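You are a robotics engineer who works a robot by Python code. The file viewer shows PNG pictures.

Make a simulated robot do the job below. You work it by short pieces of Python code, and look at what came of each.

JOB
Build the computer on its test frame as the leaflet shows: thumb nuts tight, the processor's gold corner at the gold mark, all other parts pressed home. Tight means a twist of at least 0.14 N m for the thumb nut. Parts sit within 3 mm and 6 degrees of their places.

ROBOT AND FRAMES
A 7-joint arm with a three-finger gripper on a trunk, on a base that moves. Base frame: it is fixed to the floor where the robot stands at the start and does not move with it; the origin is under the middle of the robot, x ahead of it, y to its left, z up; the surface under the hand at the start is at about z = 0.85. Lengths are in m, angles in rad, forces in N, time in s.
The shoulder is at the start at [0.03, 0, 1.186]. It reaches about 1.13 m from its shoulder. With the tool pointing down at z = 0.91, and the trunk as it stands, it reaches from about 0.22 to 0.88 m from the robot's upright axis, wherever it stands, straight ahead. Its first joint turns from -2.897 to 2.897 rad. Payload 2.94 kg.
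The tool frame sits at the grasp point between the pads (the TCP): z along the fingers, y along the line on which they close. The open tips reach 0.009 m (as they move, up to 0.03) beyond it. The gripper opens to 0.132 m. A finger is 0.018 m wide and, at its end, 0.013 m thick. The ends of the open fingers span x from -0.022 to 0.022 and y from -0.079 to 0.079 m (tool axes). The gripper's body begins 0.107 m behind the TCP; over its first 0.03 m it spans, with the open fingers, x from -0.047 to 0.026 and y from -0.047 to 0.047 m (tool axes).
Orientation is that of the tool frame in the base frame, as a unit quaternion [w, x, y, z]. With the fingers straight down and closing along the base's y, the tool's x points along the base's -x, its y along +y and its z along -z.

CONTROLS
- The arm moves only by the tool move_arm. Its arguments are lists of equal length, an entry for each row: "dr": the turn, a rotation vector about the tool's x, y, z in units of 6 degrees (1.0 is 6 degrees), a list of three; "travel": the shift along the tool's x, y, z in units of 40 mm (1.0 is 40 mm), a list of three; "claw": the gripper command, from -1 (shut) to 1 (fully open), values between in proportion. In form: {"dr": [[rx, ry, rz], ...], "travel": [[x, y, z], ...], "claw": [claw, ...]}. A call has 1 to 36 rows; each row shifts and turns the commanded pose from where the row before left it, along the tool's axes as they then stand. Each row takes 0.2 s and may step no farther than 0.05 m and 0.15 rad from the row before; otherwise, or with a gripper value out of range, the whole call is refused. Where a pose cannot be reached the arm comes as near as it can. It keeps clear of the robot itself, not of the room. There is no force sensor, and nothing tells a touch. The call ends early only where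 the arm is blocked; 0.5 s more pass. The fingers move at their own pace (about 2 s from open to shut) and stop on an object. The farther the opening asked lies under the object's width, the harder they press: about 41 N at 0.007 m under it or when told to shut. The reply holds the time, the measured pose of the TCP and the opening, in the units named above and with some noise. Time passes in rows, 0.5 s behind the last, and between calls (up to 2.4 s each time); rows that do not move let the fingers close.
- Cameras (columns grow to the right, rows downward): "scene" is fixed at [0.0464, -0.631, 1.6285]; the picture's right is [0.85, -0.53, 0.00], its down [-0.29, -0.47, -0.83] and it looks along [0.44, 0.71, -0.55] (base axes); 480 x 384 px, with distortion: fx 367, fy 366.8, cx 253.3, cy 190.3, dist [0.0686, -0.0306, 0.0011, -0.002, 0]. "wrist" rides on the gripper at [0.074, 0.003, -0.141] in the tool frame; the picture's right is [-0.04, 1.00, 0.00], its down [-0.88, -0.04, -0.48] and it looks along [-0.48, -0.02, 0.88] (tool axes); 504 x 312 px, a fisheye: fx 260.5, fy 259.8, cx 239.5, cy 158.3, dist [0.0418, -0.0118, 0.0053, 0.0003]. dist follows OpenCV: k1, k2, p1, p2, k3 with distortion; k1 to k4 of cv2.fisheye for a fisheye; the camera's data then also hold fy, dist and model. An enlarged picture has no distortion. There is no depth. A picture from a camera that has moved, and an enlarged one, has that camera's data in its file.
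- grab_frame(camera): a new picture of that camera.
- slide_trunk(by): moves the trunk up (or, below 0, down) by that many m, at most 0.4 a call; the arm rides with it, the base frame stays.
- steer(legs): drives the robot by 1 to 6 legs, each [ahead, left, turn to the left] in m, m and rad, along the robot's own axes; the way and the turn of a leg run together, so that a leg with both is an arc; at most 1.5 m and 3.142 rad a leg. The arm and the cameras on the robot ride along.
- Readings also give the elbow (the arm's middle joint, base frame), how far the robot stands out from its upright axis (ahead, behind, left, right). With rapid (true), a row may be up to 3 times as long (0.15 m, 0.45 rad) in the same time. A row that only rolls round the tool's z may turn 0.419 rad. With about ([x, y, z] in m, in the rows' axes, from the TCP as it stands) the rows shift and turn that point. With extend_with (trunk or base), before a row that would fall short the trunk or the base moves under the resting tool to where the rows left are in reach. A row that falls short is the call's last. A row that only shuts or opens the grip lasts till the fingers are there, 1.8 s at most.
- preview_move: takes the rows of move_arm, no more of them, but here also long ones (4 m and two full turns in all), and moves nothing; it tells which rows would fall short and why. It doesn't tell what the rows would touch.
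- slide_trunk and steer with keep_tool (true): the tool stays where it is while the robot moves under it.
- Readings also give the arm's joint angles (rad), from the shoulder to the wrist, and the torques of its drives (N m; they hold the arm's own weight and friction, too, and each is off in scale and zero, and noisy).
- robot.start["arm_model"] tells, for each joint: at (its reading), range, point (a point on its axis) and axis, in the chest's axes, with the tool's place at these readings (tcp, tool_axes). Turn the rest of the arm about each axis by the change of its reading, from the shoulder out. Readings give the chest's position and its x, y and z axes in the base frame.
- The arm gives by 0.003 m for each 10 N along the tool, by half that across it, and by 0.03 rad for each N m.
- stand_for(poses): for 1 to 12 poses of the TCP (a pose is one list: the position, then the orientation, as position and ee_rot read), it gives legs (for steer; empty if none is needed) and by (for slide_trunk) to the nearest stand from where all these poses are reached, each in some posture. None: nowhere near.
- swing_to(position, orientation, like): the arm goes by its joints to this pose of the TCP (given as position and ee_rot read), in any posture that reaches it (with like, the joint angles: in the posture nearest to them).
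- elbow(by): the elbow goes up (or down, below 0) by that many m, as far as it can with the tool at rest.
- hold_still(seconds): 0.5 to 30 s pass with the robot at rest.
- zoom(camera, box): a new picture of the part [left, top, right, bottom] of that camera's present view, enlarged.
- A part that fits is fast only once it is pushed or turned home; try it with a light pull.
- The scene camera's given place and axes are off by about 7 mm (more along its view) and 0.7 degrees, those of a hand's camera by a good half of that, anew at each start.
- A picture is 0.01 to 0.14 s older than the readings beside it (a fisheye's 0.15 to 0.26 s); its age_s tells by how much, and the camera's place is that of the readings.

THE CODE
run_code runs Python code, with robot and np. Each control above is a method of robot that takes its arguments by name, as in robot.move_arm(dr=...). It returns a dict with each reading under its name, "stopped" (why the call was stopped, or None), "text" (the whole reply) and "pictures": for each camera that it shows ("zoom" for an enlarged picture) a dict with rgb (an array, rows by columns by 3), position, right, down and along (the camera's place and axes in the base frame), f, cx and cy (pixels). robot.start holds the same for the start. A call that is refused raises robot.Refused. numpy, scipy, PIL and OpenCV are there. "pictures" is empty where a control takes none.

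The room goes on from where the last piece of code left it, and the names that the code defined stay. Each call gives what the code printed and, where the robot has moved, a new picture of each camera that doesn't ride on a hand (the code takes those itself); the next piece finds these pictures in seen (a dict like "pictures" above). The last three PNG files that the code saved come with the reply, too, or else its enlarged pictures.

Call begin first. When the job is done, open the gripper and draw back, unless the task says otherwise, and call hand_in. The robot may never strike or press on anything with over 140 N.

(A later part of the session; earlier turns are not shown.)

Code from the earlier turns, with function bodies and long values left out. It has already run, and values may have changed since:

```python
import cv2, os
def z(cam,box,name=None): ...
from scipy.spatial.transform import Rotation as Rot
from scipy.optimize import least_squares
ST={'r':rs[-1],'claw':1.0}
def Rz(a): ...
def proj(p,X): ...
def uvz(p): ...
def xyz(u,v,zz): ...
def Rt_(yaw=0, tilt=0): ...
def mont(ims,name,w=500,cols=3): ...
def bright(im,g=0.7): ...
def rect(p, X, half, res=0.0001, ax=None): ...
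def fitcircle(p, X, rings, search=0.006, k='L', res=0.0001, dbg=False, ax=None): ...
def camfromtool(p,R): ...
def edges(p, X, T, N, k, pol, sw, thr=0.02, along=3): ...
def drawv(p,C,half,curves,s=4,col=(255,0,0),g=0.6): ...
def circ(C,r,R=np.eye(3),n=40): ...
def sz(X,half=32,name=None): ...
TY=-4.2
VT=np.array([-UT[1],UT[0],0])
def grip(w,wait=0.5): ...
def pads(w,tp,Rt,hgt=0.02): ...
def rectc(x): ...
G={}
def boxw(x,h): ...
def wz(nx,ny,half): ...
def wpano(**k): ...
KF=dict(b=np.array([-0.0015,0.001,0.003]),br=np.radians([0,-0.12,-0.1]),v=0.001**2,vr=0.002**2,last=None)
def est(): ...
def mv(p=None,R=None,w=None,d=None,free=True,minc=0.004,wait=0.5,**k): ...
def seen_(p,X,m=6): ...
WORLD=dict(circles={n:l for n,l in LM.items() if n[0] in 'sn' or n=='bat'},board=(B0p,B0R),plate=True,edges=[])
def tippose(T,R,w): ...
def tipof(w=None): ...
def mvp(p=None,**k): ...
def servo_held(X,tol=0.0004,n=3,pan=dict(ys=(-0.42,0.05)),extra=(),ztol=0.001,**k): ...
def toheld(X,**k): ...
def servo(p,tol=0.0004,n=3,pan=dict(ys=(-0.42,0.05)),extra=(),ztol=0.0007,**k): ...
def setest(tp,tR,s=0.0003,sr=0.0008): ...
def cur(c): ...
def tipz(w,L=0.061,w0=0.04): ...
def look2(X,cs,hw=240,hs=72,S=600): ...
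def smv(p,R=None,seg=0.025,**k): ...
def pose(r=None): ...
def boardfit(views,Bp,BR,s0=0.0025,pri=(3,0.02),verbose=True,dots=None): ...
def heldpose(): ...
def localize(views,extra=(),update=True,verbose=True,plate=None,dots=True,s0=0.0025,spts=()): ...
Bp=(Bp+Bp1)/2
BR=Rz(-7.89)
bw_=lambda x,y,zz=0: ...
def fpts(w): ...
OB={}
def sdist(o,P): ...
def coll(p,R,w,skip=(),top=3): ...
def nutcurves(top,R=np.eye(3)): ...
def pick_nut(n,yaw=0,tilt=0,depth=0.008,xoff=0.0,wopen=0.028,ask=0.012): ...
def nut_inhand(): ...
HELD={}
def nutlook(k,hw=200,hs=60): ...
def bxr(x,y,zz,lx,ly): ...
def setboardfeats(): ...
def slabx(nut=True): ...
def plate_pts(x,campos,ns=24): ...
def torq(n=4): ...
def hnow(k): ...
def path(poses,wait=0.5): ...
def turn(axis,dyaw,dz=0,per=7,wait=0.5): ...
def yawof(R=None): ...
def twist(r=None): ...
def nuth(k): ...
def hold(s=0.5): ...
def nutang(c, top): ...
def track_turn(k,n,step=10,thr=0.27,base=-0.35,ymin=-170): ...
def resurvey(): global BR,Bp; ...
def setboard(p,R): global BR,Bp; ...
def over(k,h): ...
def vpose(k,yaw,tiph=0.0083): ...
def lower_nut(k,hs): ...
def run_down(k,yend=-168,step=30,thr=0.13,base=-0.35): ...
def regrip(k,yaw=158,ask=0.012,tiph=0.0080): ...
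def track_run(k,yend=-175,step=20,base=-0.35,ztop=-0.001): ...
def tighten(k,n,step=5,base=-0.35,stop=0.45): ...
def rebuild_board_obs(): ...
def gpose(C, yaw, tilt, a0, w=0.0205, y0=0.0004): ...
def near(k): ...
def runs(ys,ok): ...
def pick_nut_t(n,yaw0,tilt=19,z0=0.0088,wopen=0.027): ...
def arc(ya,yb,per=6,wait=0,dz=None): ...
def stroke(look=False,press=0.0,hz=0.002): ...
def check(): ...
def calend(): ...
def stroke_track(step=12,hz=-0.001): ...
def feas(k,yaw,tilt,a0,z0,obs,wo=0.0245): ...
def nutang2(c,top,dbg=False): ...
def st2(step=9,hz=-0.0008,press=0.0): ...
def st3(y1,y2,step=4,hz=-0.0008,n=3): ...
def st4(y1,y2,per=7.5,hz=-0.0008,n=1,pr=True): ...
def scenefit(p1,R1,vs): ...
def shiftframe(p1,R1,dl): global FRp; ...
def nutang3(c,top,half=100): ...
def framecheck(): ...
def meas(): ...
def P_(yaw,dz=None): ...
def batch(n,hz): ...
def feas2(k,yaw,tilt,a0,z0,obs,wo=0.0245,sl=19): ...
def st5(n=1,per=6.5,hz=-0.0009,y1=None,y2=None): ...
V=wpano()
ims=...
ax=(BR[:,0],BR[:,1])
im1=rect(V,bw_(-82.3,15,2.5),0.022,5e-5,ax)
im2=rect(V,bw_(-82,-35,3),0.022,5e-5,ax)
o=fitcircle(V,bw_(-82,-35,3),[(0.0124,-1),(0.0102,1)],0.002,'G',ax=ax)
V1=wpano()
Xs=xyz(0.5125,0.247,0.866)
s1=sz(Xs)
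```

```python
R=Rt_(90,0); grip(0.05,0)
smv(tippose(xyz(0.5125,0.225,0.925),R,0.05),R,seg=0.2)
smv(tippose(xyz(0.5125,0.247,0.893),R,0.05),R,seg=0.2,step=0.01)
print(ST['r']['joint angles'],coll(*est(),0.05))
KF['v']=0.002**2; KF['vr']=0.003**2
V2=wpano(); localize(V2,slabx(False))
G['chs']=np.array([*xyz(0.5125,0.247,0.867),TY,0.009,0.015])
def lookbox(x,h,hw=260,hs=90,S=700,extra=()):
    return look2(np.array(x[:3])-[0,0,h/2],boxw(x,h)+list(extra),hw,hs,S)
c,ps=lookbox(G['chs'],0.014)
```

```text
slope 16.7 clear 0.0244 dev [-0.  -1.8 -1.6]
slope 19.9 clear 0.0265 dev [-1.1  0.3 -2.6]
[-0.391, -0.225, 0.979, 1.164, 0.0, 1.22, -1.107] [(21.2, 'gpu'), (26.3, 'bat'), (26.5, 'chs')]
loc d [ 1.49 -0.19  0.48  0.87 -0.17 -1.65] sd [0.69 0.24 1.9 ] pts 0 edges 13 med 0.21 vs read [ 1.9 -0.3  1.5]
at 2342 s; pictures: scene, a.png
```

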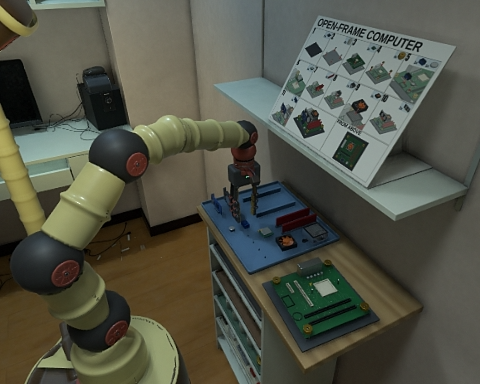

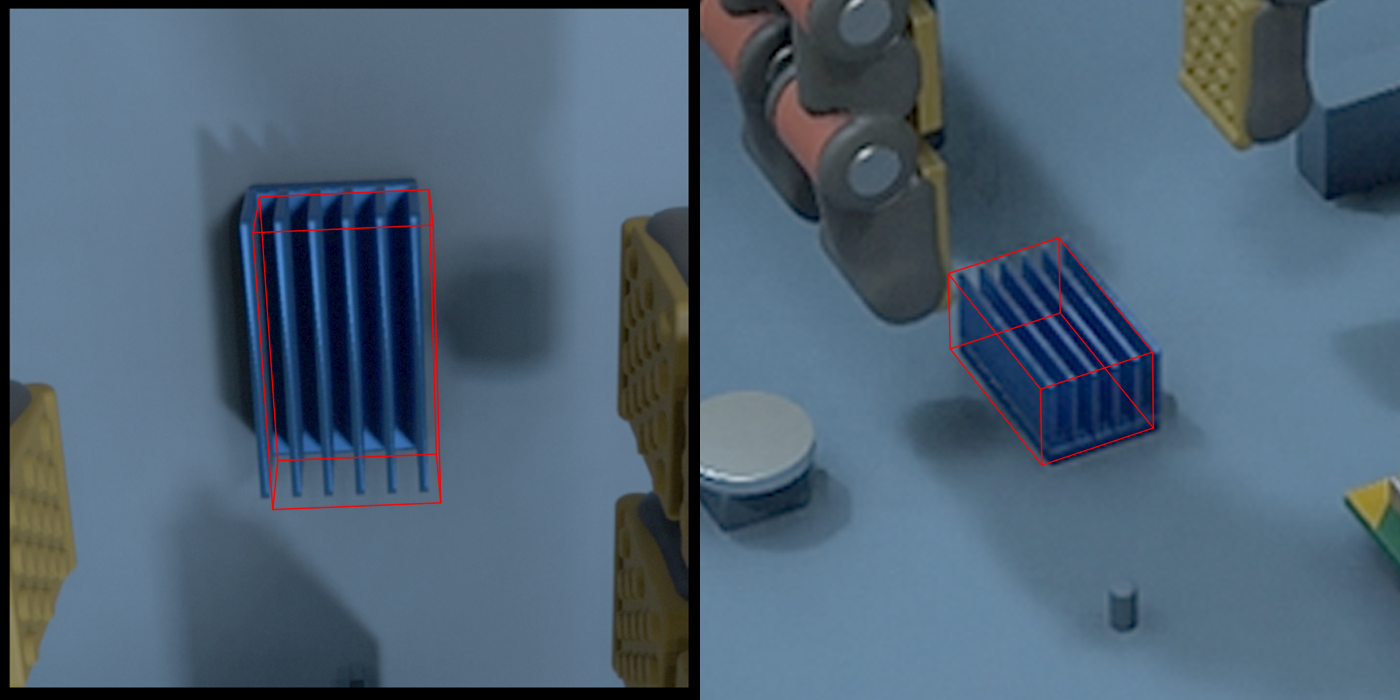

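```python
import itertools
def B_(x0,x1,y0,y1,z0,z1,use=True): return (np.array([x0+x1,y0+y1,z0+z1])/2000,np.abs([x1-x0,y1-y0,z1-z0])/2000,use)
def occl(X,cam,boxes,eps=0.0003):
    D=cam-X; m=np.zeros(len(X),bool)
    for c,h,_ in boxes:
        h=np.maximum(h-eps,1e-5); t1=(c-h-X)/(D+1e-12); t2=(c+h-X)/(D+1e-12); a=np.minimum(t1,t2).max(1); b=np.maximum(t1,t2).min(1); m|=(a<b)&(b>0)&(a<1)
    return m
def boxedges(boxes,cam,inner=False,ds=0.002):
    X=[];T=[];N=[];I=np.eye(3)
    for c,h,use in boxes:
        if not use: continue
        for ax in range(3):
            a,b=[i for i in range(3) if i!=ax]
            for sa,sb in itertools.product((-1,1),(-1,1)):
                e=c+sa*h[a]*I[a]+sb*h[b]*I[b]; va=(cam-e)[a]*sa>0; vb=(cam-e)[b]*sb>0
                if (va!=vb or (inner and va and vb)) and h[ax]>0.0015:
                    for s in np.linspace(-1,1,int(np.clip(2*h[ax]/ds,2,25)))*(h[ax]-0.0012): X.append(e+s*I[ax]);T.append(I[ax]);N.append(sa*I[a]+sb*I[b])
    X,T,N=map(np.array,(X,T,N)); m=~occl(X,cam,boxes); return X[m],T[m],N[m]
def smask(v,grow=0.0):
    tp,Rt=est(); w=ST['r']['opening']; t=tipz(w); m=np.zeros(v['rgb'].shape[:2],np.uint8)
    for s,xs in((-1,(-0.0105,0.0105)),(1,(0.0025,0.0235)),(1,(-0.0235,-0.0025))):
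        for h in([[x,s*y,zz] for x in xs for y,zz in((w/2,t+0.001),(w/2+0.015,t+0.001),(w/2+0.022,t-0.02),(w/2+0.022,t-0.085),(w/2-0.001,t-0.085))],):
            cv2.fillConvexPoly(m,cv2.convexHull(proj(v,tp+np.array(h)@Rt.T).clip(-2e4,2e4).astype(np.int32)),1)
    return cv2.dilate(m,np.ones((5,5),np.uint8))
def fingerboxes(w):
    t=tipz(w)*1000; w=w*500; out=[]
    for s,x0,x1 in((-1,-10,10),(1,3,23),(1,-23,-3)):
        out+=[B_(x0,x1,s*(w-0.8),s*(w+15),t-21,t+1),B_(x0-1,x1+1,s*(w-1.2),s*(w+22),t-90,t-21)]
    return out
def fitobj(views,p,R,boxes,sig=(2,2,2,1,1,3),sws=(0.002,0.001,0.0006),inner=False,k='C',pol=0,thr=0.03,sel=None,verbose=True):
    x=np.zeros(6); un=lambda x:(p+R@x[:3]*1e-3,R@Rot.from_rotvec(np.radians(x[3:])).as_matrix()); tp,Rt=est(); fb=fingerboxes(ST['r']['opening'])
    for sw in sws:
        p_,R_=un(x); D=[]
        for v in views:
            X,T,N=boxedges(boxes,R_.T@(v['position']-p_),inner); Xw=p_+X@R_.T; mk=v.pop('mask',None); m=seen_(v,Xw,8)
            if mk is not None: v['mask']=mk
            t_,r_=v.get('tool',(tp,Rt)); m&=~occl((Xw-t_)@r_,r_.T@(v['position']-t_),fingerboxes(v['w']) if 'w' in v else fb,0)
            if sel is not None: m&=sel(X,T,N)
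            if not m.any(): continue
            X,T,N,Xw=X[m],T[m],N[m],Xw[m]; s=v['f']/np.linalg.norm(p_-v['position'])
            ok,uv,n=edges(v,Xw,T@R_.T,N@R_.T,k,pol,max(int(sw*s+0.5),2),thr=thr); D.append((v,X[ok],uv[ok],n[ok],max(0.0002*s,0.6))); v['dbg']=uv[ok]
        def fun(x):
            p_,R_=un(x); r=np.concatenate([np.sum((proj(v,p_+X@R_.T)-uv)*n,1)/sg for v,X,uv,n,sg in D if len(X)]); c=1.2
            return np.r_[np.sign(r)*c*np.sqrt(np.log1p((r/c)**2)),x/np.array(sig)]
        so=least_squares(fun,x); x=so.x
    if verbose: print('obj d',x.round(2),'sd',np.sqrt(np.diag(np.linalg.inv(so.jac.T@so.jac))).round(2),'n',[len(d[1]) for d in D],'med',np.median(np.abs(so.fun)).round(2))
    return un(x)
def wire(p,R,boxes):
    out=[]
    for c,h,_ in boxes:
        q=lambda z_:c+h*np.array([[1,1,z_],[1,-1,z_],[-1,-1,z_],[-1,1,z_],[1,1,z_]]); t,b=q(1),q(-1)
        out+=[p+a@R.T for a in [t,b]+[np.array([t[i],b[i]]) for i in range(4)]]
    return out
def wview(X,half=0.17):
    tp,Rt=est(); cp,cR=camfromtool(tp,Rt); n=cR.T@(np.array(X)-cp); c=cur(wz(n[0]/n[2],n[1]/n[2],half)); c['w']=ST['r']['opening']; return c
def show(views,X,curves,hs,S=650,name='a.png',dots=False,g=0.6):
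    ims=[]
    for v,h in zip(views,hs):
        px=h*v['f']/np.linalg.norm(np.array(X)-v['position']); px=int(px); im=drawv(v,X,px,curves,S/2/px,g=g)
        if dots and 'dbg' in v:
            for q in (v['dbg']-proj(v,X)[0]+px)*S/2/px: cv2.circle(im,(int(q[0]),int(q[1])),2,(255,255,0),-1)
        ims.append(im)
    mont(ims,name,w=S,cols=min(len(ims),3)); return ims
CHS=[B_(-9,9,-15,15,0,14)]
pc=xyz(0.5135,0.246,0.853); Rc=Rz(TY)
pc,Rc=fitobj([ps,s1],pc,Rc,CHS,sig=(2,2,0.1,0.05,0.05,3)); print(uvz(pc))
pc2,Rc2=fitobj([c],pc,Rc,CHS,sig=(2,2,0.1,0.05,0.05,3)); print(uvz(pc2))
show([c,ps],pc+[0,0,0.007],wire(pc2,Rc2,CHS),(0.025,0.025),dots=True);
```

```text
obj d [-0.32  0.06 -0.01  0.   -0.01 -0.45] sd [0.08 0.15 0.1  0.05 0.05 0.33] n [56, 57] med 0.62
[0.5132 0.2461 0.853 ]
obj d [ 0.56 -0.37 -0.03 -0.   -0.    0.43] sd [0.04 0.07 0.1  0.05 0.05 0.2 ] n [55] med 0.19
[0.5137 0.2457 0.853 ]
at 2342 s; pictures: a.png
```

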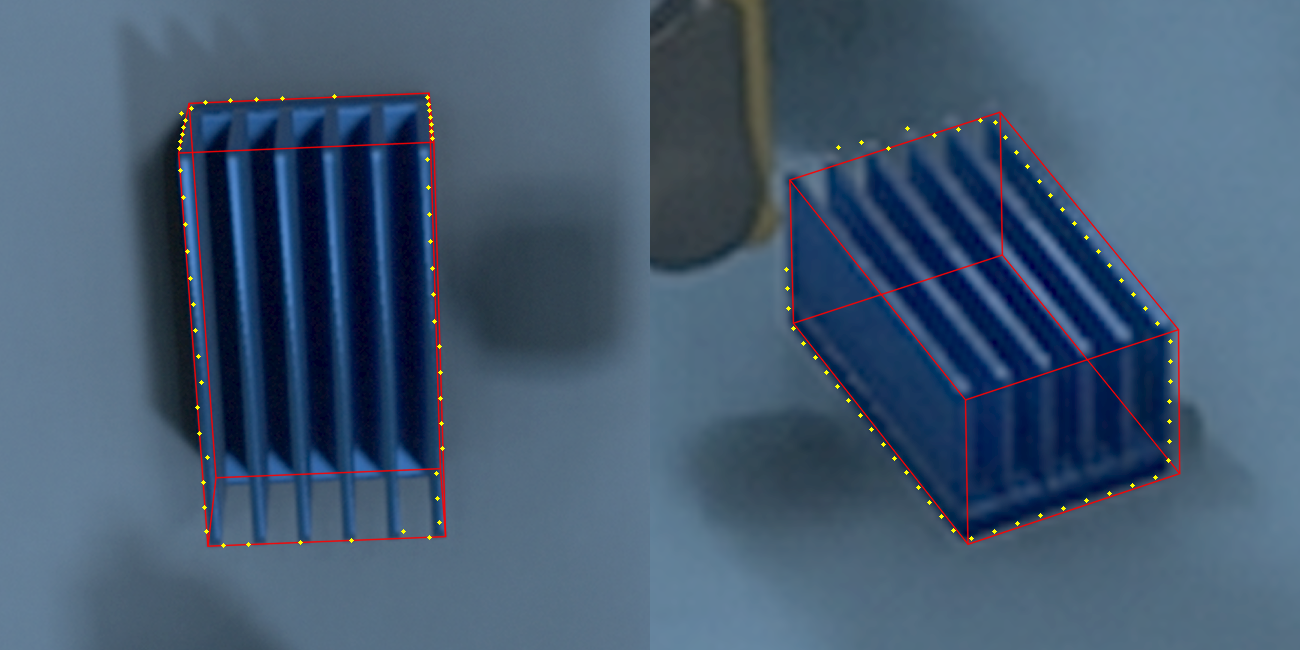

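```python
def relservo(po,Ro,boxes,goal,n=3,tol=0.0004,sig=(2,2,0.1,0.05,0.05,2),half=0.17,**kw):
    # object fixed at (po,Ro); its wrist picture corrects the estimate of the tool (x, y)
    for i in range(n):
        c=wview(po+Ro@boxes[0][0],half); p2,R2=fitobj([c],po,Ro,boxes,sig=sig,verbose=False,**kw); tp,Rt=est(); d=po-p2; dy=Rot.from_matrix(Ro@R2.T).as_rotvec()[2]
        setest(tp+d*[1,1,0],Rt,0.0004,0.001); e=np.array(goal)-est()[0]; print('   rel err',(e*1000).round(2),'dyaw',round(np.degrees(dy),2),'z vs read',round((est()[0][2]-pose()[0][2])*1000,1))
        if np.linalg.norm(e[:2])<tol or i==n-1: return c
        mvp(est()[0]+e*0.85)
pc,Rc=(pc+pc2)/2,Rz(TY); R=Rt_(90,0); pg=tippose(pc+[0,0,0.0055],R,0.017)
print(coll(pg,R,0.028,skip=('chs',)))
mv(pg+[0,0,0.014],R,w=0.028,step=0.008); grip(0.028,0.5); c=relservo(pc,Rc,CHS,pg+[0,0,0.014],n=2,tol=0.0007)
mvp(pg,step=0.004); c=relservo(pc,Rc,CHS,pg,n=2); ps=sz(pc)
tp,Rt=est(); show([c,ps],pc+[0,0,0.007],wire(pc,Rc,CHS)+pads(0.028,tp,Rt),(0.03,0.03));
```

```text
[(3.9, 'trayfloor'), (7.7, 'table'), (12.3, 'bat')]
   rel err [ 0.02 -0.92 -1.3 ] dyaw 0.04 z vs read -0.2
   rel err [-0.14 -0.19 -0.23] dyaw 0.02 z vs read -0.1
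   rel err [ 1.21 -0.54  0.31] dyaw 0.06 z vs read 0.7
   rel err [-0.09 -0.08  0.2 ] dyaw 0.01 z vs read 0.5
at 2348 s; pictures: scene, a.png
```

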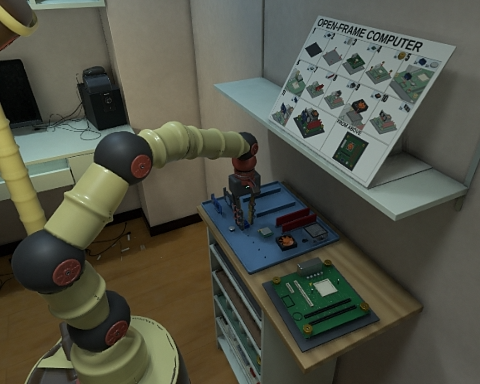

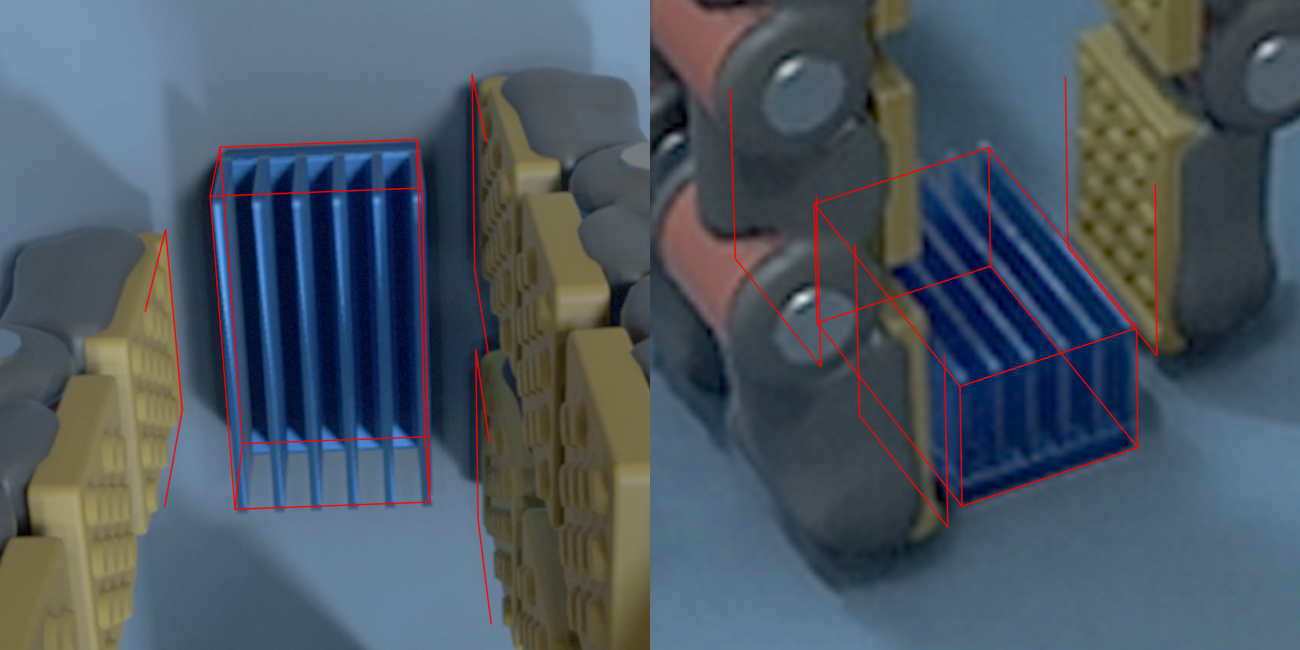

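```python
def inhand(boxes,sig=(1,1,0.7,0.7,1,1.5),scene=False,half=0.17,hs=0.03,ctr=None,**kw):
    po,Ro=heldpose(); X=po+Ro@(boxes[0][0] if ctr is None else np.array(ctr)); vs=[wview(X,half)]+([sz(X)] if scene else [])
    p2,R2=fitobj(vs,po,Ro,boxes,sig=sig,**kw); tp,Rt=est(); HELD.update(p=Rt.T@(p2-tp),R=Rt.T@R2)
    print('held',(HELD['p']*1000).round(2),'world rpy',Rot.from_matrix(R2).as_euler('xyz',degrees=True).round(2),'open',ST['r']['opening'])
    return show(vs,X,wire(p2,R2,boxes),(hs,hs),dots=True)
tp,Rt=est(); HELD.update(p=Rt.T@(pc-tp),R=Rt.T@Rc)
print(grip(0.0,1.2)); del OB['chs']
mvp(d=[0,0,0.012],step=0.004); inhand(CHS,sig=(1,1,0.3,0.5,0.5,1.5)); 
mvp(d=[0,0,0.02],step=0.008); inhand(CHS,sig=(1,1,0.3,0.5,0.5,1.5),scene=True);
```

```text
0.0181
obj d [-0.15 -0.13  0.08 -0.02 -0.06  1.29] sd [0.12 0.13 0.29 0.49 0.43 0.42] n [19] med 0.2
held [ 0.17  0.28 34.82] world rpy [-0.   -0.01 -2.94] open 0.0181
obj d [-0.11  0.33 -0.11  0.11 -0.04  0.91] sd [0.12 0.14 0.21 0.47 0.44 0.42] n [22, 16] med 0.55
held [-0.15  0.4  34.93] world rpy [ 0.12 -0.02 -2.06] open 0.0181
at 2353 s; pictures: scene, a.png
```

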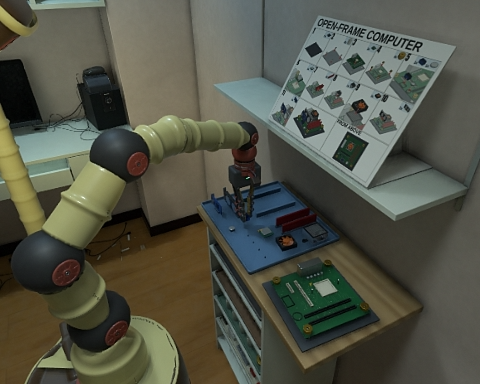

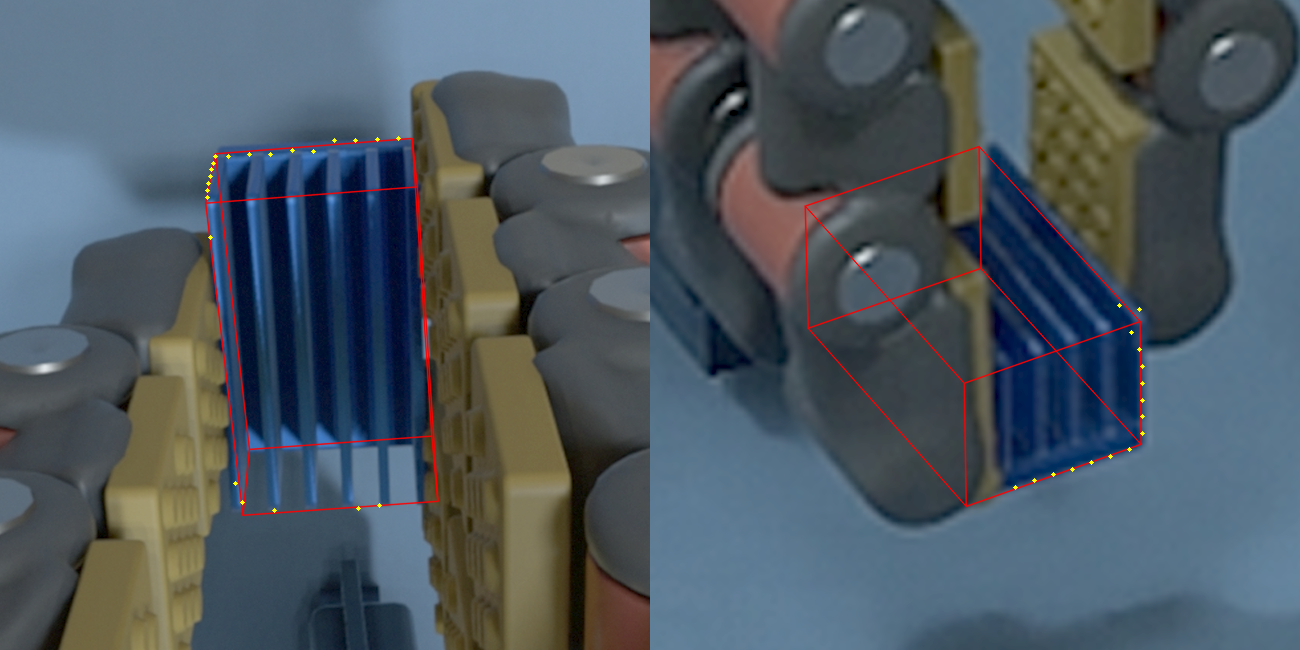

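```python
tp,Rt=est(); HELD.update(p=np.array([0.0001,0.0002,0.0349]),R=Rt_(90,0).T@Rz(TY))
CHF=[B_(-9,9,-15,15,0,2.5)]+[B_(x-0.5,x+0.5,-14.8,14.8,2.5,14) for x in np.arange(-8.5,8.6,3.4)]
im=inhand(CHF,sig=(0.6,0.6,0.2,0.2,0.2,0.5),sws=(0.0005,0.0004),sel=lambda X,T,N:(X[:,2]>0.012)|(X[:,1]<-0.014))
BY=Rot.from_matrix(BR).as_euler('xyz',degrees=True)[2]
def toolfor(X,Ro): Rt=Ro@HELD['R'].T; return np.array(X)-Rt@HELD['p'],Rt
Xc=bw_(-82.2,15,0)
smv(xyz(0.47,0.17,0.95),seg=0.2)
p,R=toolfor(Xc+[0,0,0.045],BR); smv(p,R,seg=0.25); 
p,R=toolfor(Xc+[0,0,0.015],BR); smv(p,R,seg=0.25,step=0.01)
def hx(boxes,g=0.002):
    return [HELD['p']+(c+(h+g)*np.array(list(itertools.product((-1,1),repeat=3))))@HELD['R'].T for c,h,_ in boxes]+slabx(False)
KF['v']=0.002**2; KF['vr']=0.003**2
V=servo_held(Xc+[0,0,0.015],extra=hx(CHS),n=1); print(ST['r']['joint angles'])
c=wview(Xc); ps=sz(Xc)
FRM=[rectc([*bw_(-82.2,15,zz),BY,a/2000,b/2000]) for zz,a,b in((2.5,23,34.8),(0,18.6,30.6))]
im2=show([c,ps],Xc+[0,0,0.008],wire(*heldpose(),CHS)+FRM,(0.03,0.03)); mont(im+im2,'a.png',w=550)
```

```text
obj d [ 0.16 -0.1   0.02  0.03 -0.04 -0.03] sd [0.05 0.09 0.19 0.2  0.18 0.11] n [107] med 0.25
held [ 0.2   0.04 34.88] world rpy [-0.01 -0.02 -4.23] open 0.0181
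slope 19.1 clear 0.0674 dev [-0.9  0.5 -3. ]
slope 20.1 clear 0.0786 dev [-3.1 -1.9 -2.9]
slope 23.5 clear 0.0767 dev [-0.4  1.1 -0.8]
loc d [ 0.24  0.38  0.09  3.72 -0.55  1.91] sd [0.04 0.06 0.08] pts 25 edges 50 med 0.21 vs read [ 0.4 -0.1  0.4]
   err [-0.01 -1.14  0.36]
[0.323, -0.461, 0.976, 1.466, 0.005, 1.161, -1.751]
at 2360 s; pictures: scene, a.png
```

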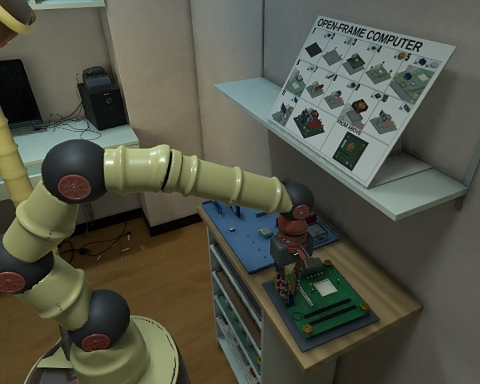

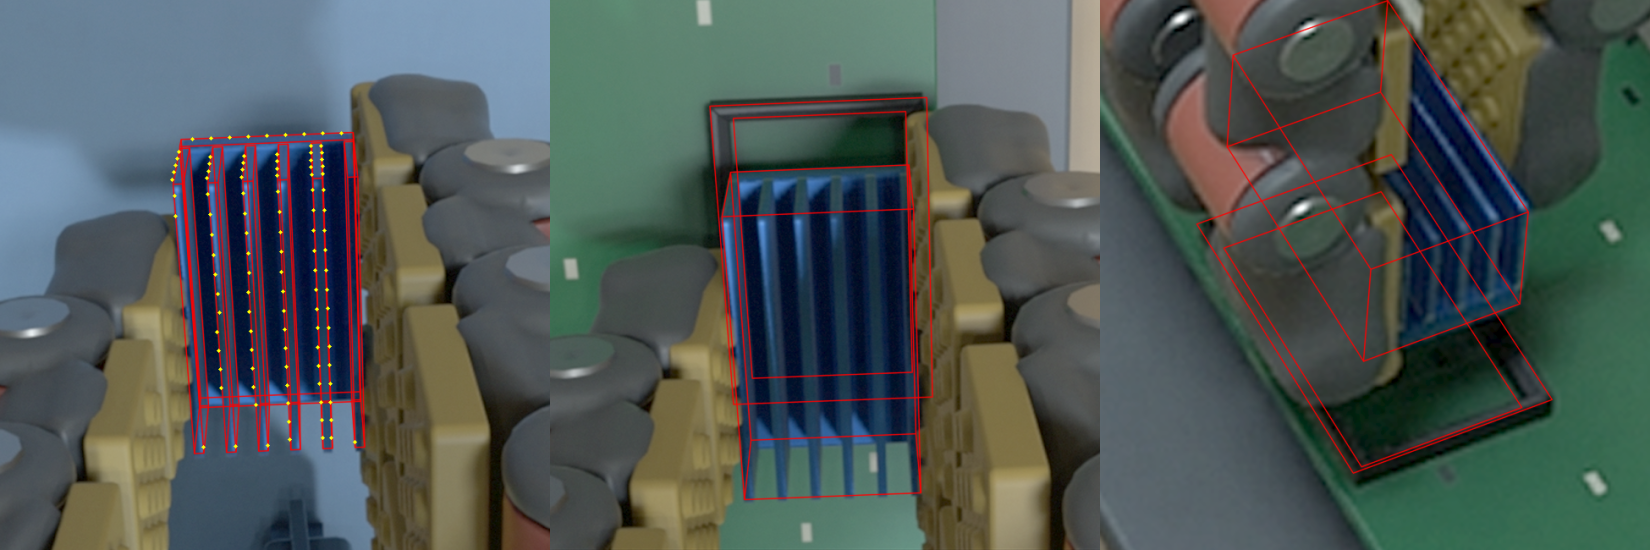

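```python
Xc=bw_(-82.0,15,0)
def relb(X0,R0=None):
    po,Ro=heldpose(); R0=BR if R0 is None else R0
    return ((po-X0)@BR*1000).round(2),np.degrees(Rot.from_matrix(R0.T@Ro).as_rotvec()).round(2)
def lower(X0,hs,boxes,step=0.0012,stop=0.9,tq=True):
    for h in hs:
        toheld(X0+[0,0,h],step=step,free=False); V=servo_held(X0+[0,0,h],extra=hx(boxes),n=1,verbose=False); d,a=relb(X0); print('h',h*1000,d,a,torq(2).round(1) if tq else '')
        if d[2]-h*1000>stop: break
p,R=toolfor(Xc+[0,0,0.0045],BR); mv(p,R,step=0.004)
V=servo_held(Xc+[0,0,0.0045],extra=hx(CHS),n=3,tol=0.0003); print(relb(Xc))
lower(Xc,[0.003,0.0015,0.0],CHS)
c=wview(Xc); ps=sz(Xc); show([c,ps],Xc+[0,0,0.006],wire(*heldpose(),CHS)+FRM,(0.03,0.03));
```

```text
loc d [-0.02  0.11 -0.41  0.25 -3.29  1.89] sd [0.03 0.04 0.07] pts 24 edges 44 med 0.32 vs read [ 0.3 -0.6  0.6]
   err [-0.08 -0.26  0.61]
(array([0.04, 0.28, 3.89]), array([ 0.04, -0.25,  0.09]))
   err [-0.95 -0.45 -0.42]
h 3.0 [0.88 0.59 3.42] [ 0.06 -0.32  0.1 ] [ -0.2 -15.2 -19.3 -10.5   0.2   0.9  -0.4]
   err [-0.18 -0.13  0.1 ]
h 1.5 [0.16 0.16 1.4 ] [ 0.06 -0.33  0.09] [ -0.1 -15.1 -19.1 -10.2   0.2   0.8  -0.3]
   err [ 0.4   0.15 -0.49]
h 0.0 [-0.37 -0.21  0.49] [ 0.07 -0.37  0.07] [  0.  -14.8 -18.9  -9.5   0.1   1.2  -0.3]
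at 2368 s; pictures: scene, a.png
```

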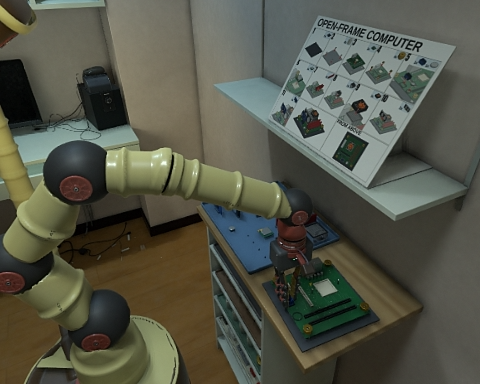

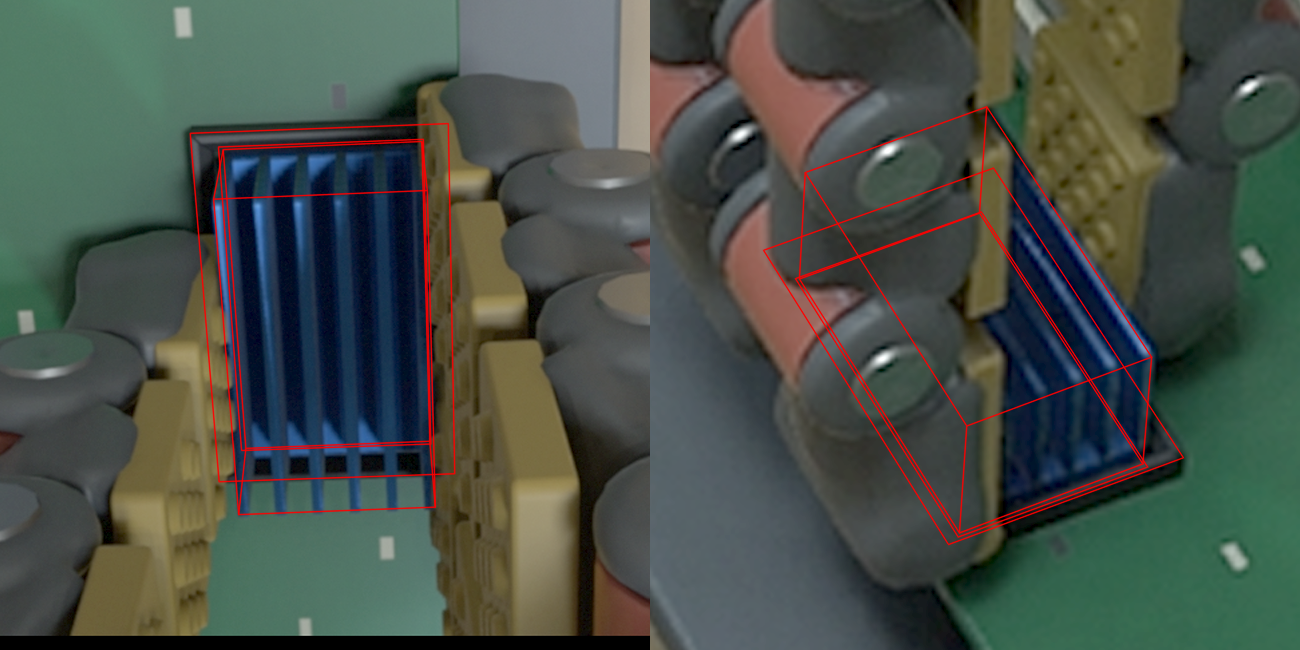

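```python
AM=robot.start['arm_model']; print(AM.keys() if isinstance(AM,dict) else type(AM)); print(str(AM)[:700]); print(ST['r']['chest position'],ST['r']['chest axes'])
```

```text
dict_keys(['at', 'range', 'point', 'axis', 'slides', 'tcp', 'tool_axes'])
{'at': [-0.33964, -0.02461, 0.44698, 1.85337, 0.00017, 0.86341, 0.33964], 'range': [[-2.86234, 2.86234], [-1.46608, 2.05949], [-0.45379, 1.65806], [0.03491, 2.56563], [-2.86234, 2.86234], [-2.00713, 2.00713], [-3.00197, 3.00197]], 'point': [[0.0266, -0.002, -0.1768], [0.026, -0.0023, 0.0012], [0.02, -0.0046, 0.2247], [0.1416, 0.0382, 0.4121], [0.262, 0.0808, 0.3586], [0.4642, 0.1524, 0.1776], [0.4646, 0.1526, 0.1076]], 'axis': [[0.0034, 0.0019, -1.0], [-0.3332, 0.9429, 0.0007], [-0.3332, 0.9429, 0.0007], [-0.3332, 0.9429, 0.0007], [0.7203, 0.2551, -0.6451], [-0.3332, 0.9429, 0.0008], [0.0057, 0.0029, -1.0]], 'slides': [False, False, False, False, False, False, False], 'tcp': [0.4658, 0.1532,
[0.0026, 0.0, 0.9432] [[1.0, 0.0, -0.0028], [0.0, 1.0, -0.0002], [0.0028, 0.0002, 1.0]]
at 2368 s; pictures: none, as the robot has not moved
```

```python
def jac(r):
    q=np.array(r['joint angles'])-np.array(AM['at']); Rm=np.eye(3); t=np.zeros(3); P=[];A=[]
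    for i in range(7):
        pt=Rm@np.array(AM['point'][i])+t; ax=Rm@np.array(AM['axis'][i]); ax/=np.linalg.norm(ax); P.append(pt);A.append(ax)
        Ri=Rot.from_rotvec(ax*q[i]).as_matrix(); Rm=Ri@Rm; t=Ri@(t-pt)+pt
    C=np.array(r['chest axes']).T; cp=np.array(r['chest position']); tcp=cp+C@(Rm@np.array(AM['tcp'])+t)
    return np.array([cp+C@p for p in P]),np.array([C@a for a in A]),tcp
P_j,A_j,tcp=jac(ST['r']); print(tcp,est()[0])
TS=np.array([0.6,0.6,0.6,0.45,0.3,0.3,0.1])
def force(t0,n=3,X=None):
    # force of the surroundings on the tool (base axes), from the change of the drive torques
    t=torq(n); P,A,tcp=jac(ST['r']); X=tipof() if X is None else X; J=np.cross(A,X-P)
    return np.linalg.lstsq(J/TS[:,None],-(t-t0)/TS,rcond=None)[0]
def press(X0,boxes,depths,t0,fmax=35,dirn=np.array([0,0,-1.]),loc=True):
    # commanded extra depth (m); the estimate of the tool is not updated while it pushes
    done=0
    for d in depths:
        mvp(d=dirn*(d-done),step=0.0012,free=False); done=d; F=force(t0)
        s=''
        if loc:
            sv={a:np.copy(b) for a,b in KF.items()}; KF['v']=0.004**2; KF['vr']=0.01**2; V=wpano(ys=(-0.42,0.05))
            b0=KF['b'].copy(); KF['b']=b0+(pose()[0]-est()[0]); tp,tR=localize(V,hx(boxes) if boxes else slabx(False),update=False,verbose=False); KF['b']=b0; KF['v'],KF['vr']=float(sv['v']),float(sv['vr'])
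            s=((tp+tR@HELD['p']-X0)@BR*1000).round(2) if boxes else ((tp+tR[:,2]*tipz(ST['r']['opening'])-X0)@BR*1000).round(2)
        print('d %.1f'%(d*1000),'F',F.round(1),s,ST['r']['opening'])
        if np.linalg.norm(F)>fmax: break
    return done
t0=np.array([-0.15,-15.15,-19.2,-10.35,0.2,0.85,-0.36])
dn=press(Xc,CHS,[0.0015,0.003,0.005,0.007],t0,fmax=22)
inhand(CHF,sig=(0.6,0.6,1.5,0.2,0.2,0.5),sws=(0.0008,0.0004),sel=lambda X,T,N:(X[:,2]>0.012)|(X[:,1]<-0.014));
```

```text
[ 0.4481 -0.1418  0.91  ] [ 0.4518 -0.1379  0.91  ]
d 1.5 F [0.8 0.8 4.8] [0.05 0.06 0.26] 0.0181
d 3.0 F [0.5 0.6 4.4] [0.05 0.06 0.26] 0.0181
d 5.0 F [3.1 1.5 7.5] [0.04 0.06 0.26] 0.0181
!! reading off by [0.1 0.2 6. ]
d 7.0 F [ 0.2  2.8 12.5] [0.07 0.06 0.25] 0.0181
obj d [ 0.06 -0.18  0.46  0.02 -0.03 -0.04] sd [0.05 0.19 0.61 0.2  0.18 0.11] n [106] med 0.2
held [ 0.38 -0.03 34.42] world rpy [ 0.18 -0.47 -8.28] open 0.0181
at 2379 s; pictures: scene, a.png
```

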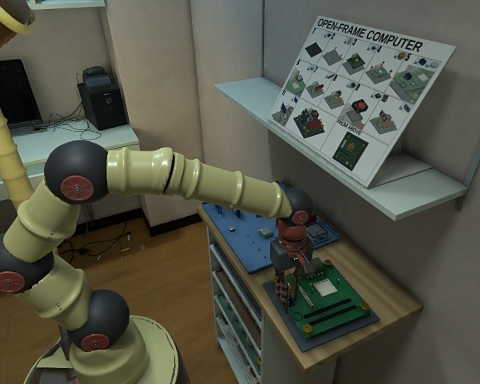

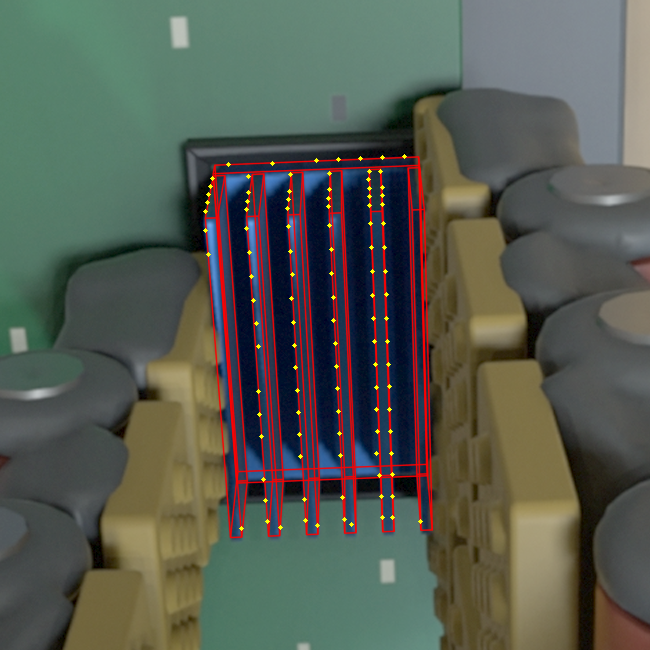

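```python
HELD['p']=np.array([0.0002,0.00004,0.03488])
dn2=press(Xc,CHS,[0.004,0.0065,0.0075,0.0085],t0,dirn=np.array([0,0,1.]))
c=wview(Xc); ps=sz(Xc); show([c,ps],Xc+[0,0,0.006],wire(Xc,BR,CHS),(0.03,0.03));
```

```text
d 4.0 F [1.6 2.5 6.3] [0.06 0.06 0.26] 0.0181
d 6.5 F [ 3.2  2.6 -0.1] [0.05 0.06 0.27] 0.0181
d 7.5 F [ 3.8  2.6 -1.5] [0.05 0.06 0.27] 0.0181
d 8.5 F [ 3.6  2.3 -1.5] [0.05 0.06 0.27] 0.0181
at 2389 s; pictures: scene, a.png
```

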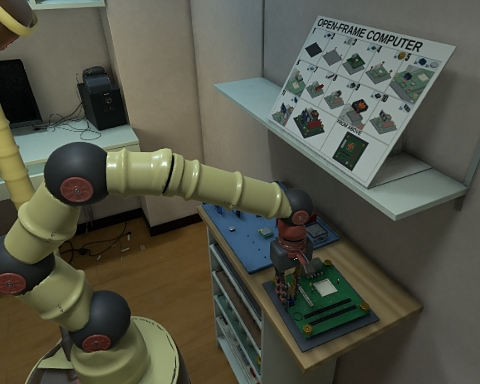

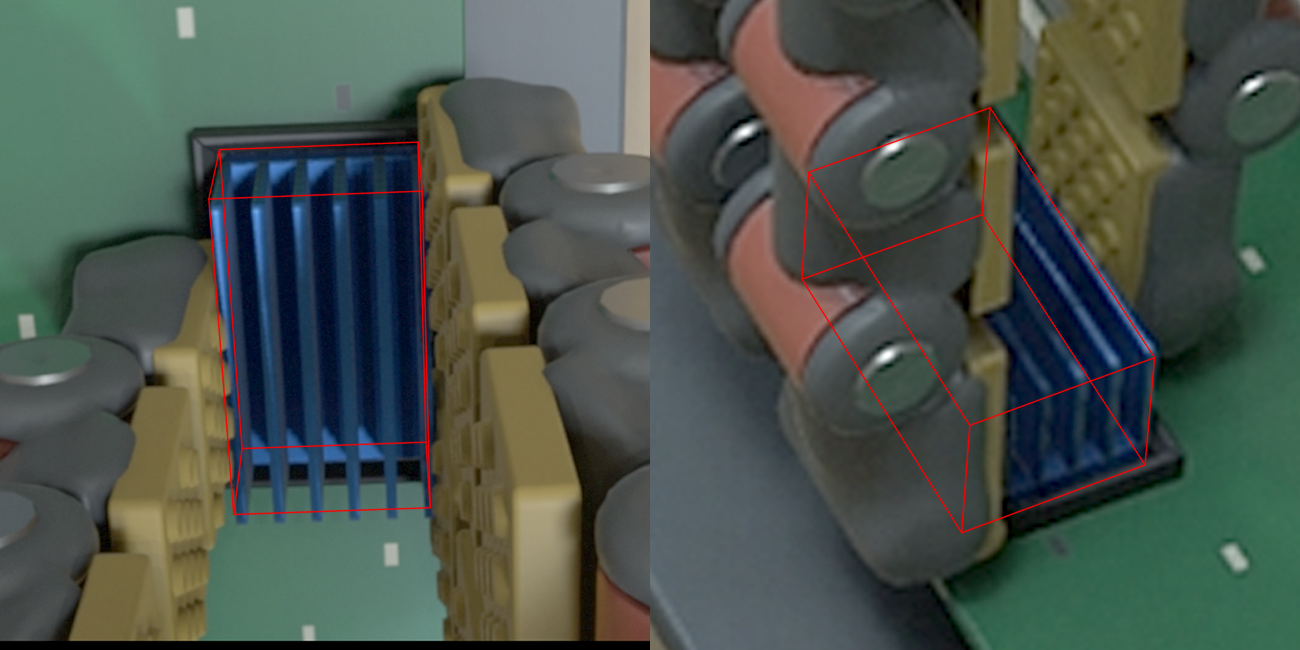

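```python
dn3=press(Xc,CHS,[0.001,0.002],t0,dirn=np.array([0,0,1.]))
mvp(d=[0,0,-0.0035],step=0.0015,free=False); grip(0.028,0.8); HELD.clear()
mvp(d=[0,0,0.025],step=0.006,free=False); KF['v']=0.002**2; KF['vr']=0.004**2
OB['chs']=('b',Xc+[0,0,0.007],BR.copy(),np.array([0.009,0.015,0.007]))
WORLD['edges']=[f for f in WORLD['edges'] if f.nm!='Bchip']
V=wpano(); localize(V,slabx(False)); framecheck()
c=wview(Xc); ps=sz(Xc); p2,R2=fitobj([c,ps],Xc,BR,CHS,sig=(1,1,1,1,1,1)); show([c,ps],Xc+[0,0,0.006],wire(Xc,BR,CHS),(0.03,0.03));
```

```text
d 1.0 F [ 4.5  2.3 -3.5] [0.05 0.06 0.27] 0.0181
d 2.0 F [ 5.2  2.7 -5.5] [0.05 0.06 0.28] 0.0181
loc d [-1.01  0.89 -0.81 -0.28  2.79  0.13] sd [0.05 0.08 0.08] pts 26 edges 63 med 0.2 vs read [ 0.3 -0.3  1.4]
scene shift [-0.023 -0.185 -0.064] n 70 med 0.38
obj d [ 0.05  1.27 -1.61  1.84  0.42  0.14] sd [0.13 0.12 0.19 0.72 0.54 0.23] n [54, 33] med 0.65
at 2399 s; pictures: scene, a.png
```

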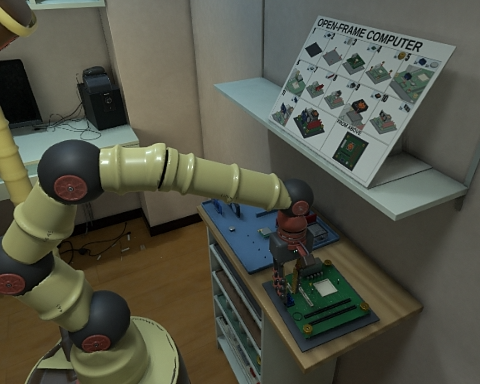

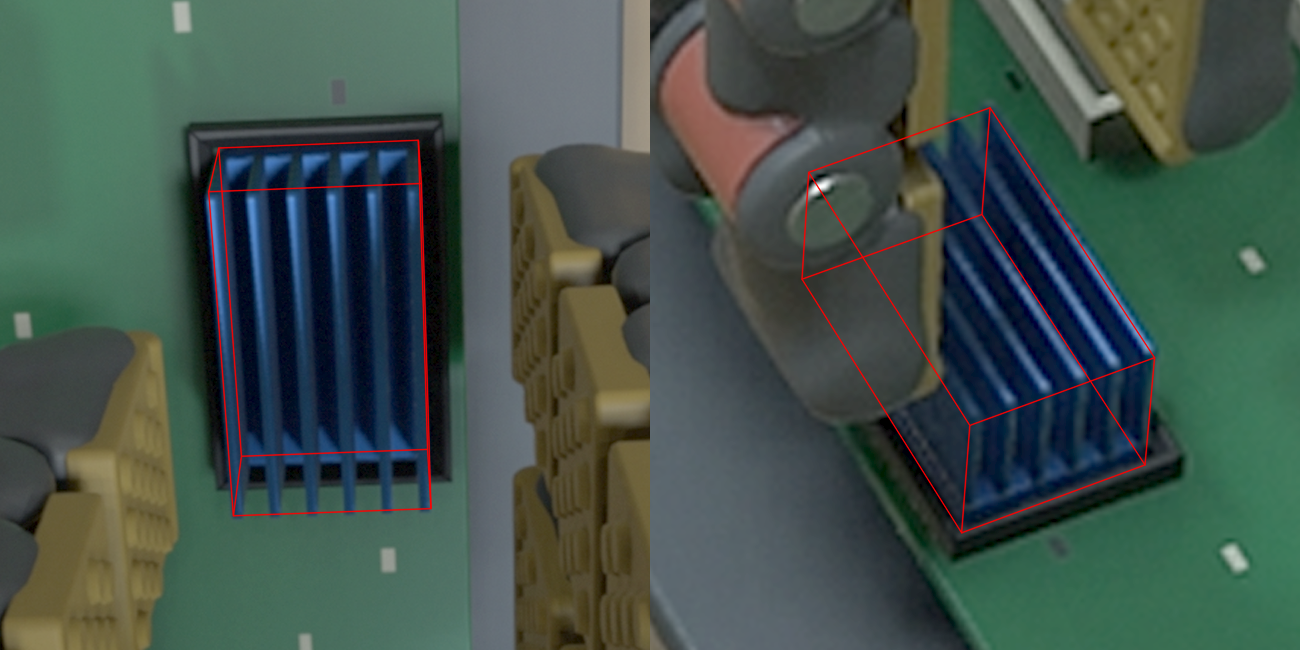

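```python
Xr=bw_(-82.3,-34.6,0); ax=(BR[:,0],BR[:,1])
p,R=est(); smv(tippose(Xr+[0,0,0.04],R,0.04),w=0.06,seg=0.1); grip(0.06,0.5); V=wpano(); localize(V,slabx(False))
c=wview(Xr); ps=sz(Xr,half=16)
for zz in(2,3):
    o=fitcircle(c,bw_(-82.3,-34.6,zz),[(0.0124,-1),(0.0102,1)],0.002,'G',ax=ax); print(zz,((o['X']-Bp)@BR*1000).round(2),o['r'],o['q'])
o1=fitcircle(V,bw_(-82.3,-34.6,2.5),[(0.0124,-1),(0.0102,1)],0.002,'G',ax=ax)
im=show([c,ps],Xr,[circ(bw_(-82.3,-34.6,zz),r,BR) for zz,r in((0,0.0124),(2.5,0.0124),(2.5,0.0102))],(0.018,0.018))
Xb=WORLD['circles']['bat']['X']; pb=sz(Xb,half=16)
im+=show([pb],Xb,[circ(Xb,0.01),circ(Xb-[0,0,0.0032],0.01)],(0.018,))
im+=show([c,ps],Xr,[],(0.018,0.018))+show([pb],Xb,[],(0.018,))
mont(im,'a.png',w=520)
```

```text
slope 20.8 clear 0.0813 dev [-1.3 -2.8 -1.8]
loc d [-0.92 -1.28 -0.39  0.3   0.45 -0.37] sd [0.05 0.06 0.08] pts 20 edges 140 med 0.15 vs read [-0.4  0.1  0.5]
2 [-81.91 -35.33   2.  ] [0.0124 0.0101] 0.75
3 [-81.94 -35.67   3.  ] [0.0124 0.01  ] 0.7708333333333334
at 2402 s; pictures: scene, a.png
```

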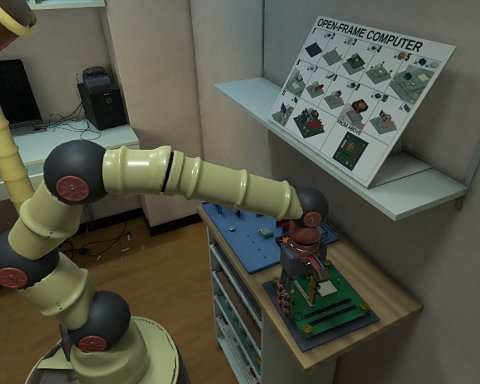

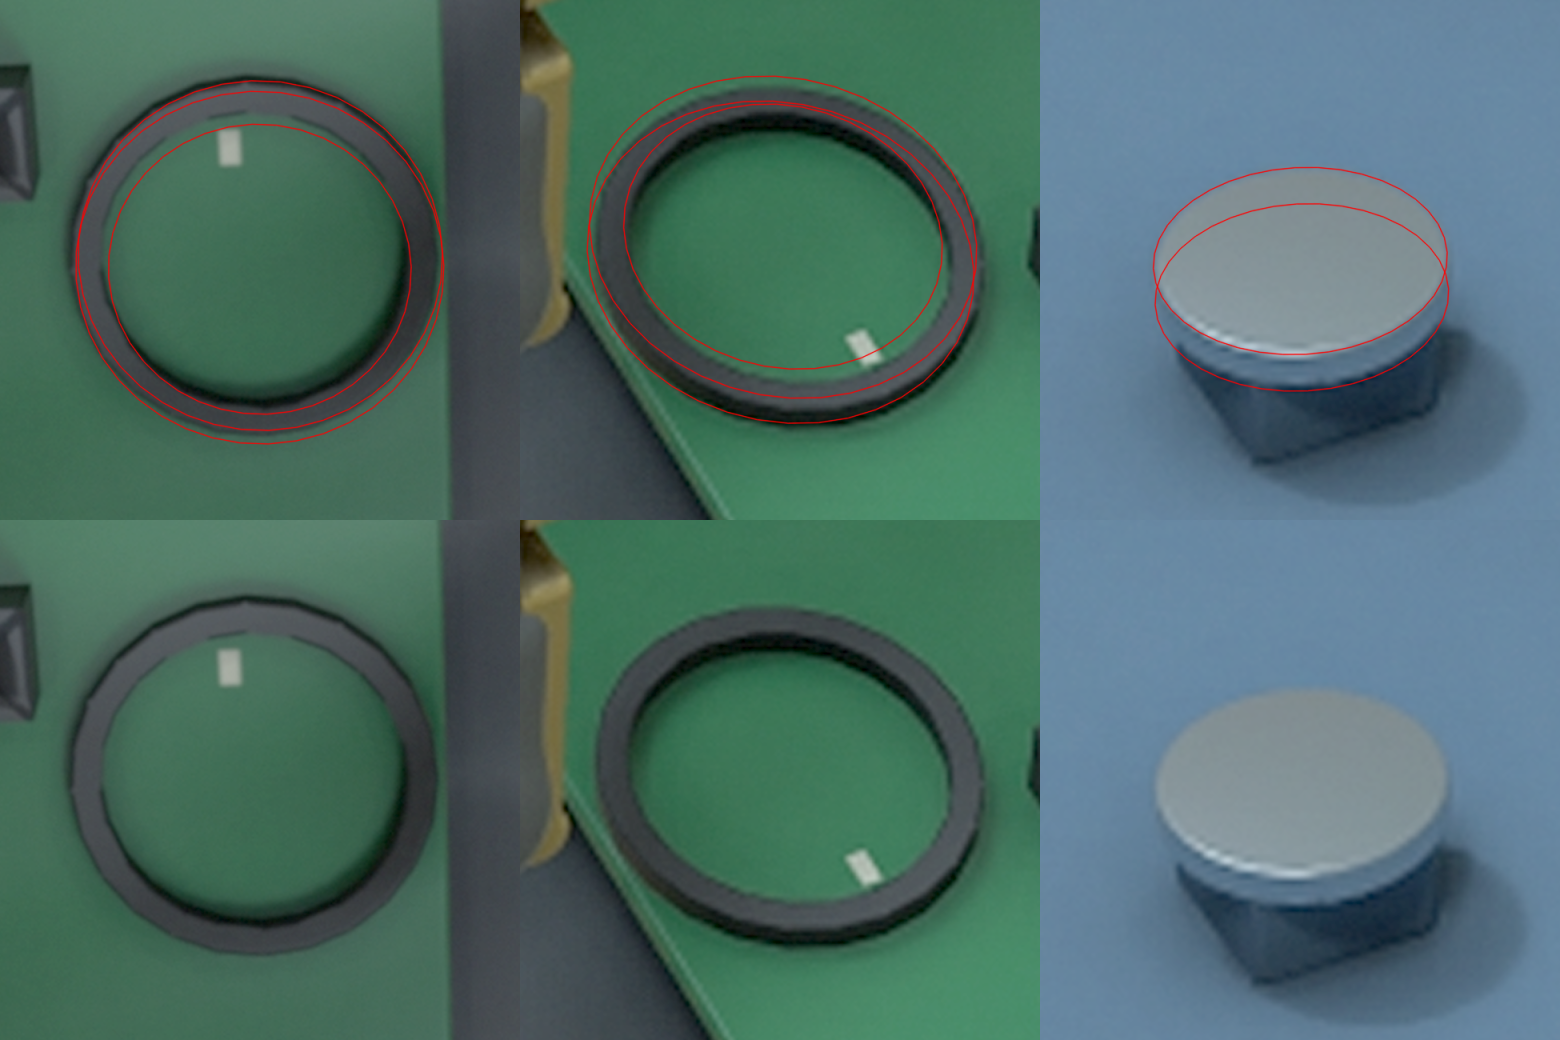

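```python
Xr=bw_(-82,-35,0); R=Rt_(0,0)
smv(xyz(0.45,-0.02,0.96),Rt_(45,0),seg=0.25,w=0.05); smv(tippose(Xb+[0,0,0.05],R,0.05)-VT*0.02,R,seg=0.3)
smv(tippose(Xb+[0,0,0.016],R,0.05),R,seg=0.1,step=0.01)
KF['v']=0.002**2; KF['vr']=0.003**2
V=wpano(); localize(V,slabx(False))
pg=tippose(Xb-[0,0,0.0023],R,0.019)-R[:,1]*0.0004; print(coll(pg,R,0.028,skip=('bat',)))
mv(pg+[0,0,0.005],R,w=0.028,step=0.004); grip(0.028,0.5); V=servo(pg+[0,0,0.005],n=2,pan={},extra=slabx(False),ztol=0.002)
mvp(pg,step=0.002); V=servo(pg,n=2,pan={},extra=slabx(False),ztol=0.0004)
def batc(X,R_=np.eye(3)): return [circ(X,0.01,R_),circ(X-R_[:,2]*0.0032,0.01,R_)]
c=wview(Xb); ps=sz(Xb,half=16); tp,Rt=est(); show([c,ps],Xb,batc(Xb)+pads(0.028,tp,Rt),(0.028,0.028),S=750);
```

```text
!! reading off by [2.4 2.3 5.7]
slope 18.3 clear 0.0782 dev [2.4 2.3 5.7]
!! reading off by [ 7.4 -0.8  4.5]
slope 20.2 clear 0.067 dev [ 7.4 -0.8  4.5]
slope 24.8 clear 0.0762 dev [-0.2 -0.8  0.1]
loc d [ 0.11  0.15  0.44 -0.14 -0.11 -0.14] sd [0.26 0.16 0.7 ] pts 1 edges 4 med 0.04 vs read [0.2 0.4 0.4]
[(7.0, 'trayfloor'), (10.8, 'table'), (14.3, 'rimF')]
loc d [ 0.64  0.38  0.29 -0.01 -0.27 -0.13] sd [0.15 0.1  0.34] pts 1 edges 6 med 0.13 vs read [ 0.4 -0.4 -0.2]
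   err [-0.88 -1.13 -0.77]
loc d [ 0.56 -0.14  0.2  -0.   -0.09 -0.01] sd [0.14 0.1  0.29] pts 1 edges 6 med 0.09 vs read [ 0.  -1.4  1.6]
   err [-0.82 -0.35  0.05]
loc d [ 0.52 -0.17  0.7  -0.35 -0.27 -0.27] sd [0.14 0.1  0.28] pts 1 edges 6 med 0.14 vs read [ 0.5 -0.6  1.2]
   err [-0.53  0.07 -0.58]
loc d [ 0.48 -0.06  0.44 -0.17 -0.17 -0.15] sd [0.14 0.1  0.28] pts 1 edges 6 med 0.11 vs read [ 0.5 -0.6  1.2]
   err [-0.56  0.07 -0.53]
at 2415 s; pictures: scene, a.png
```

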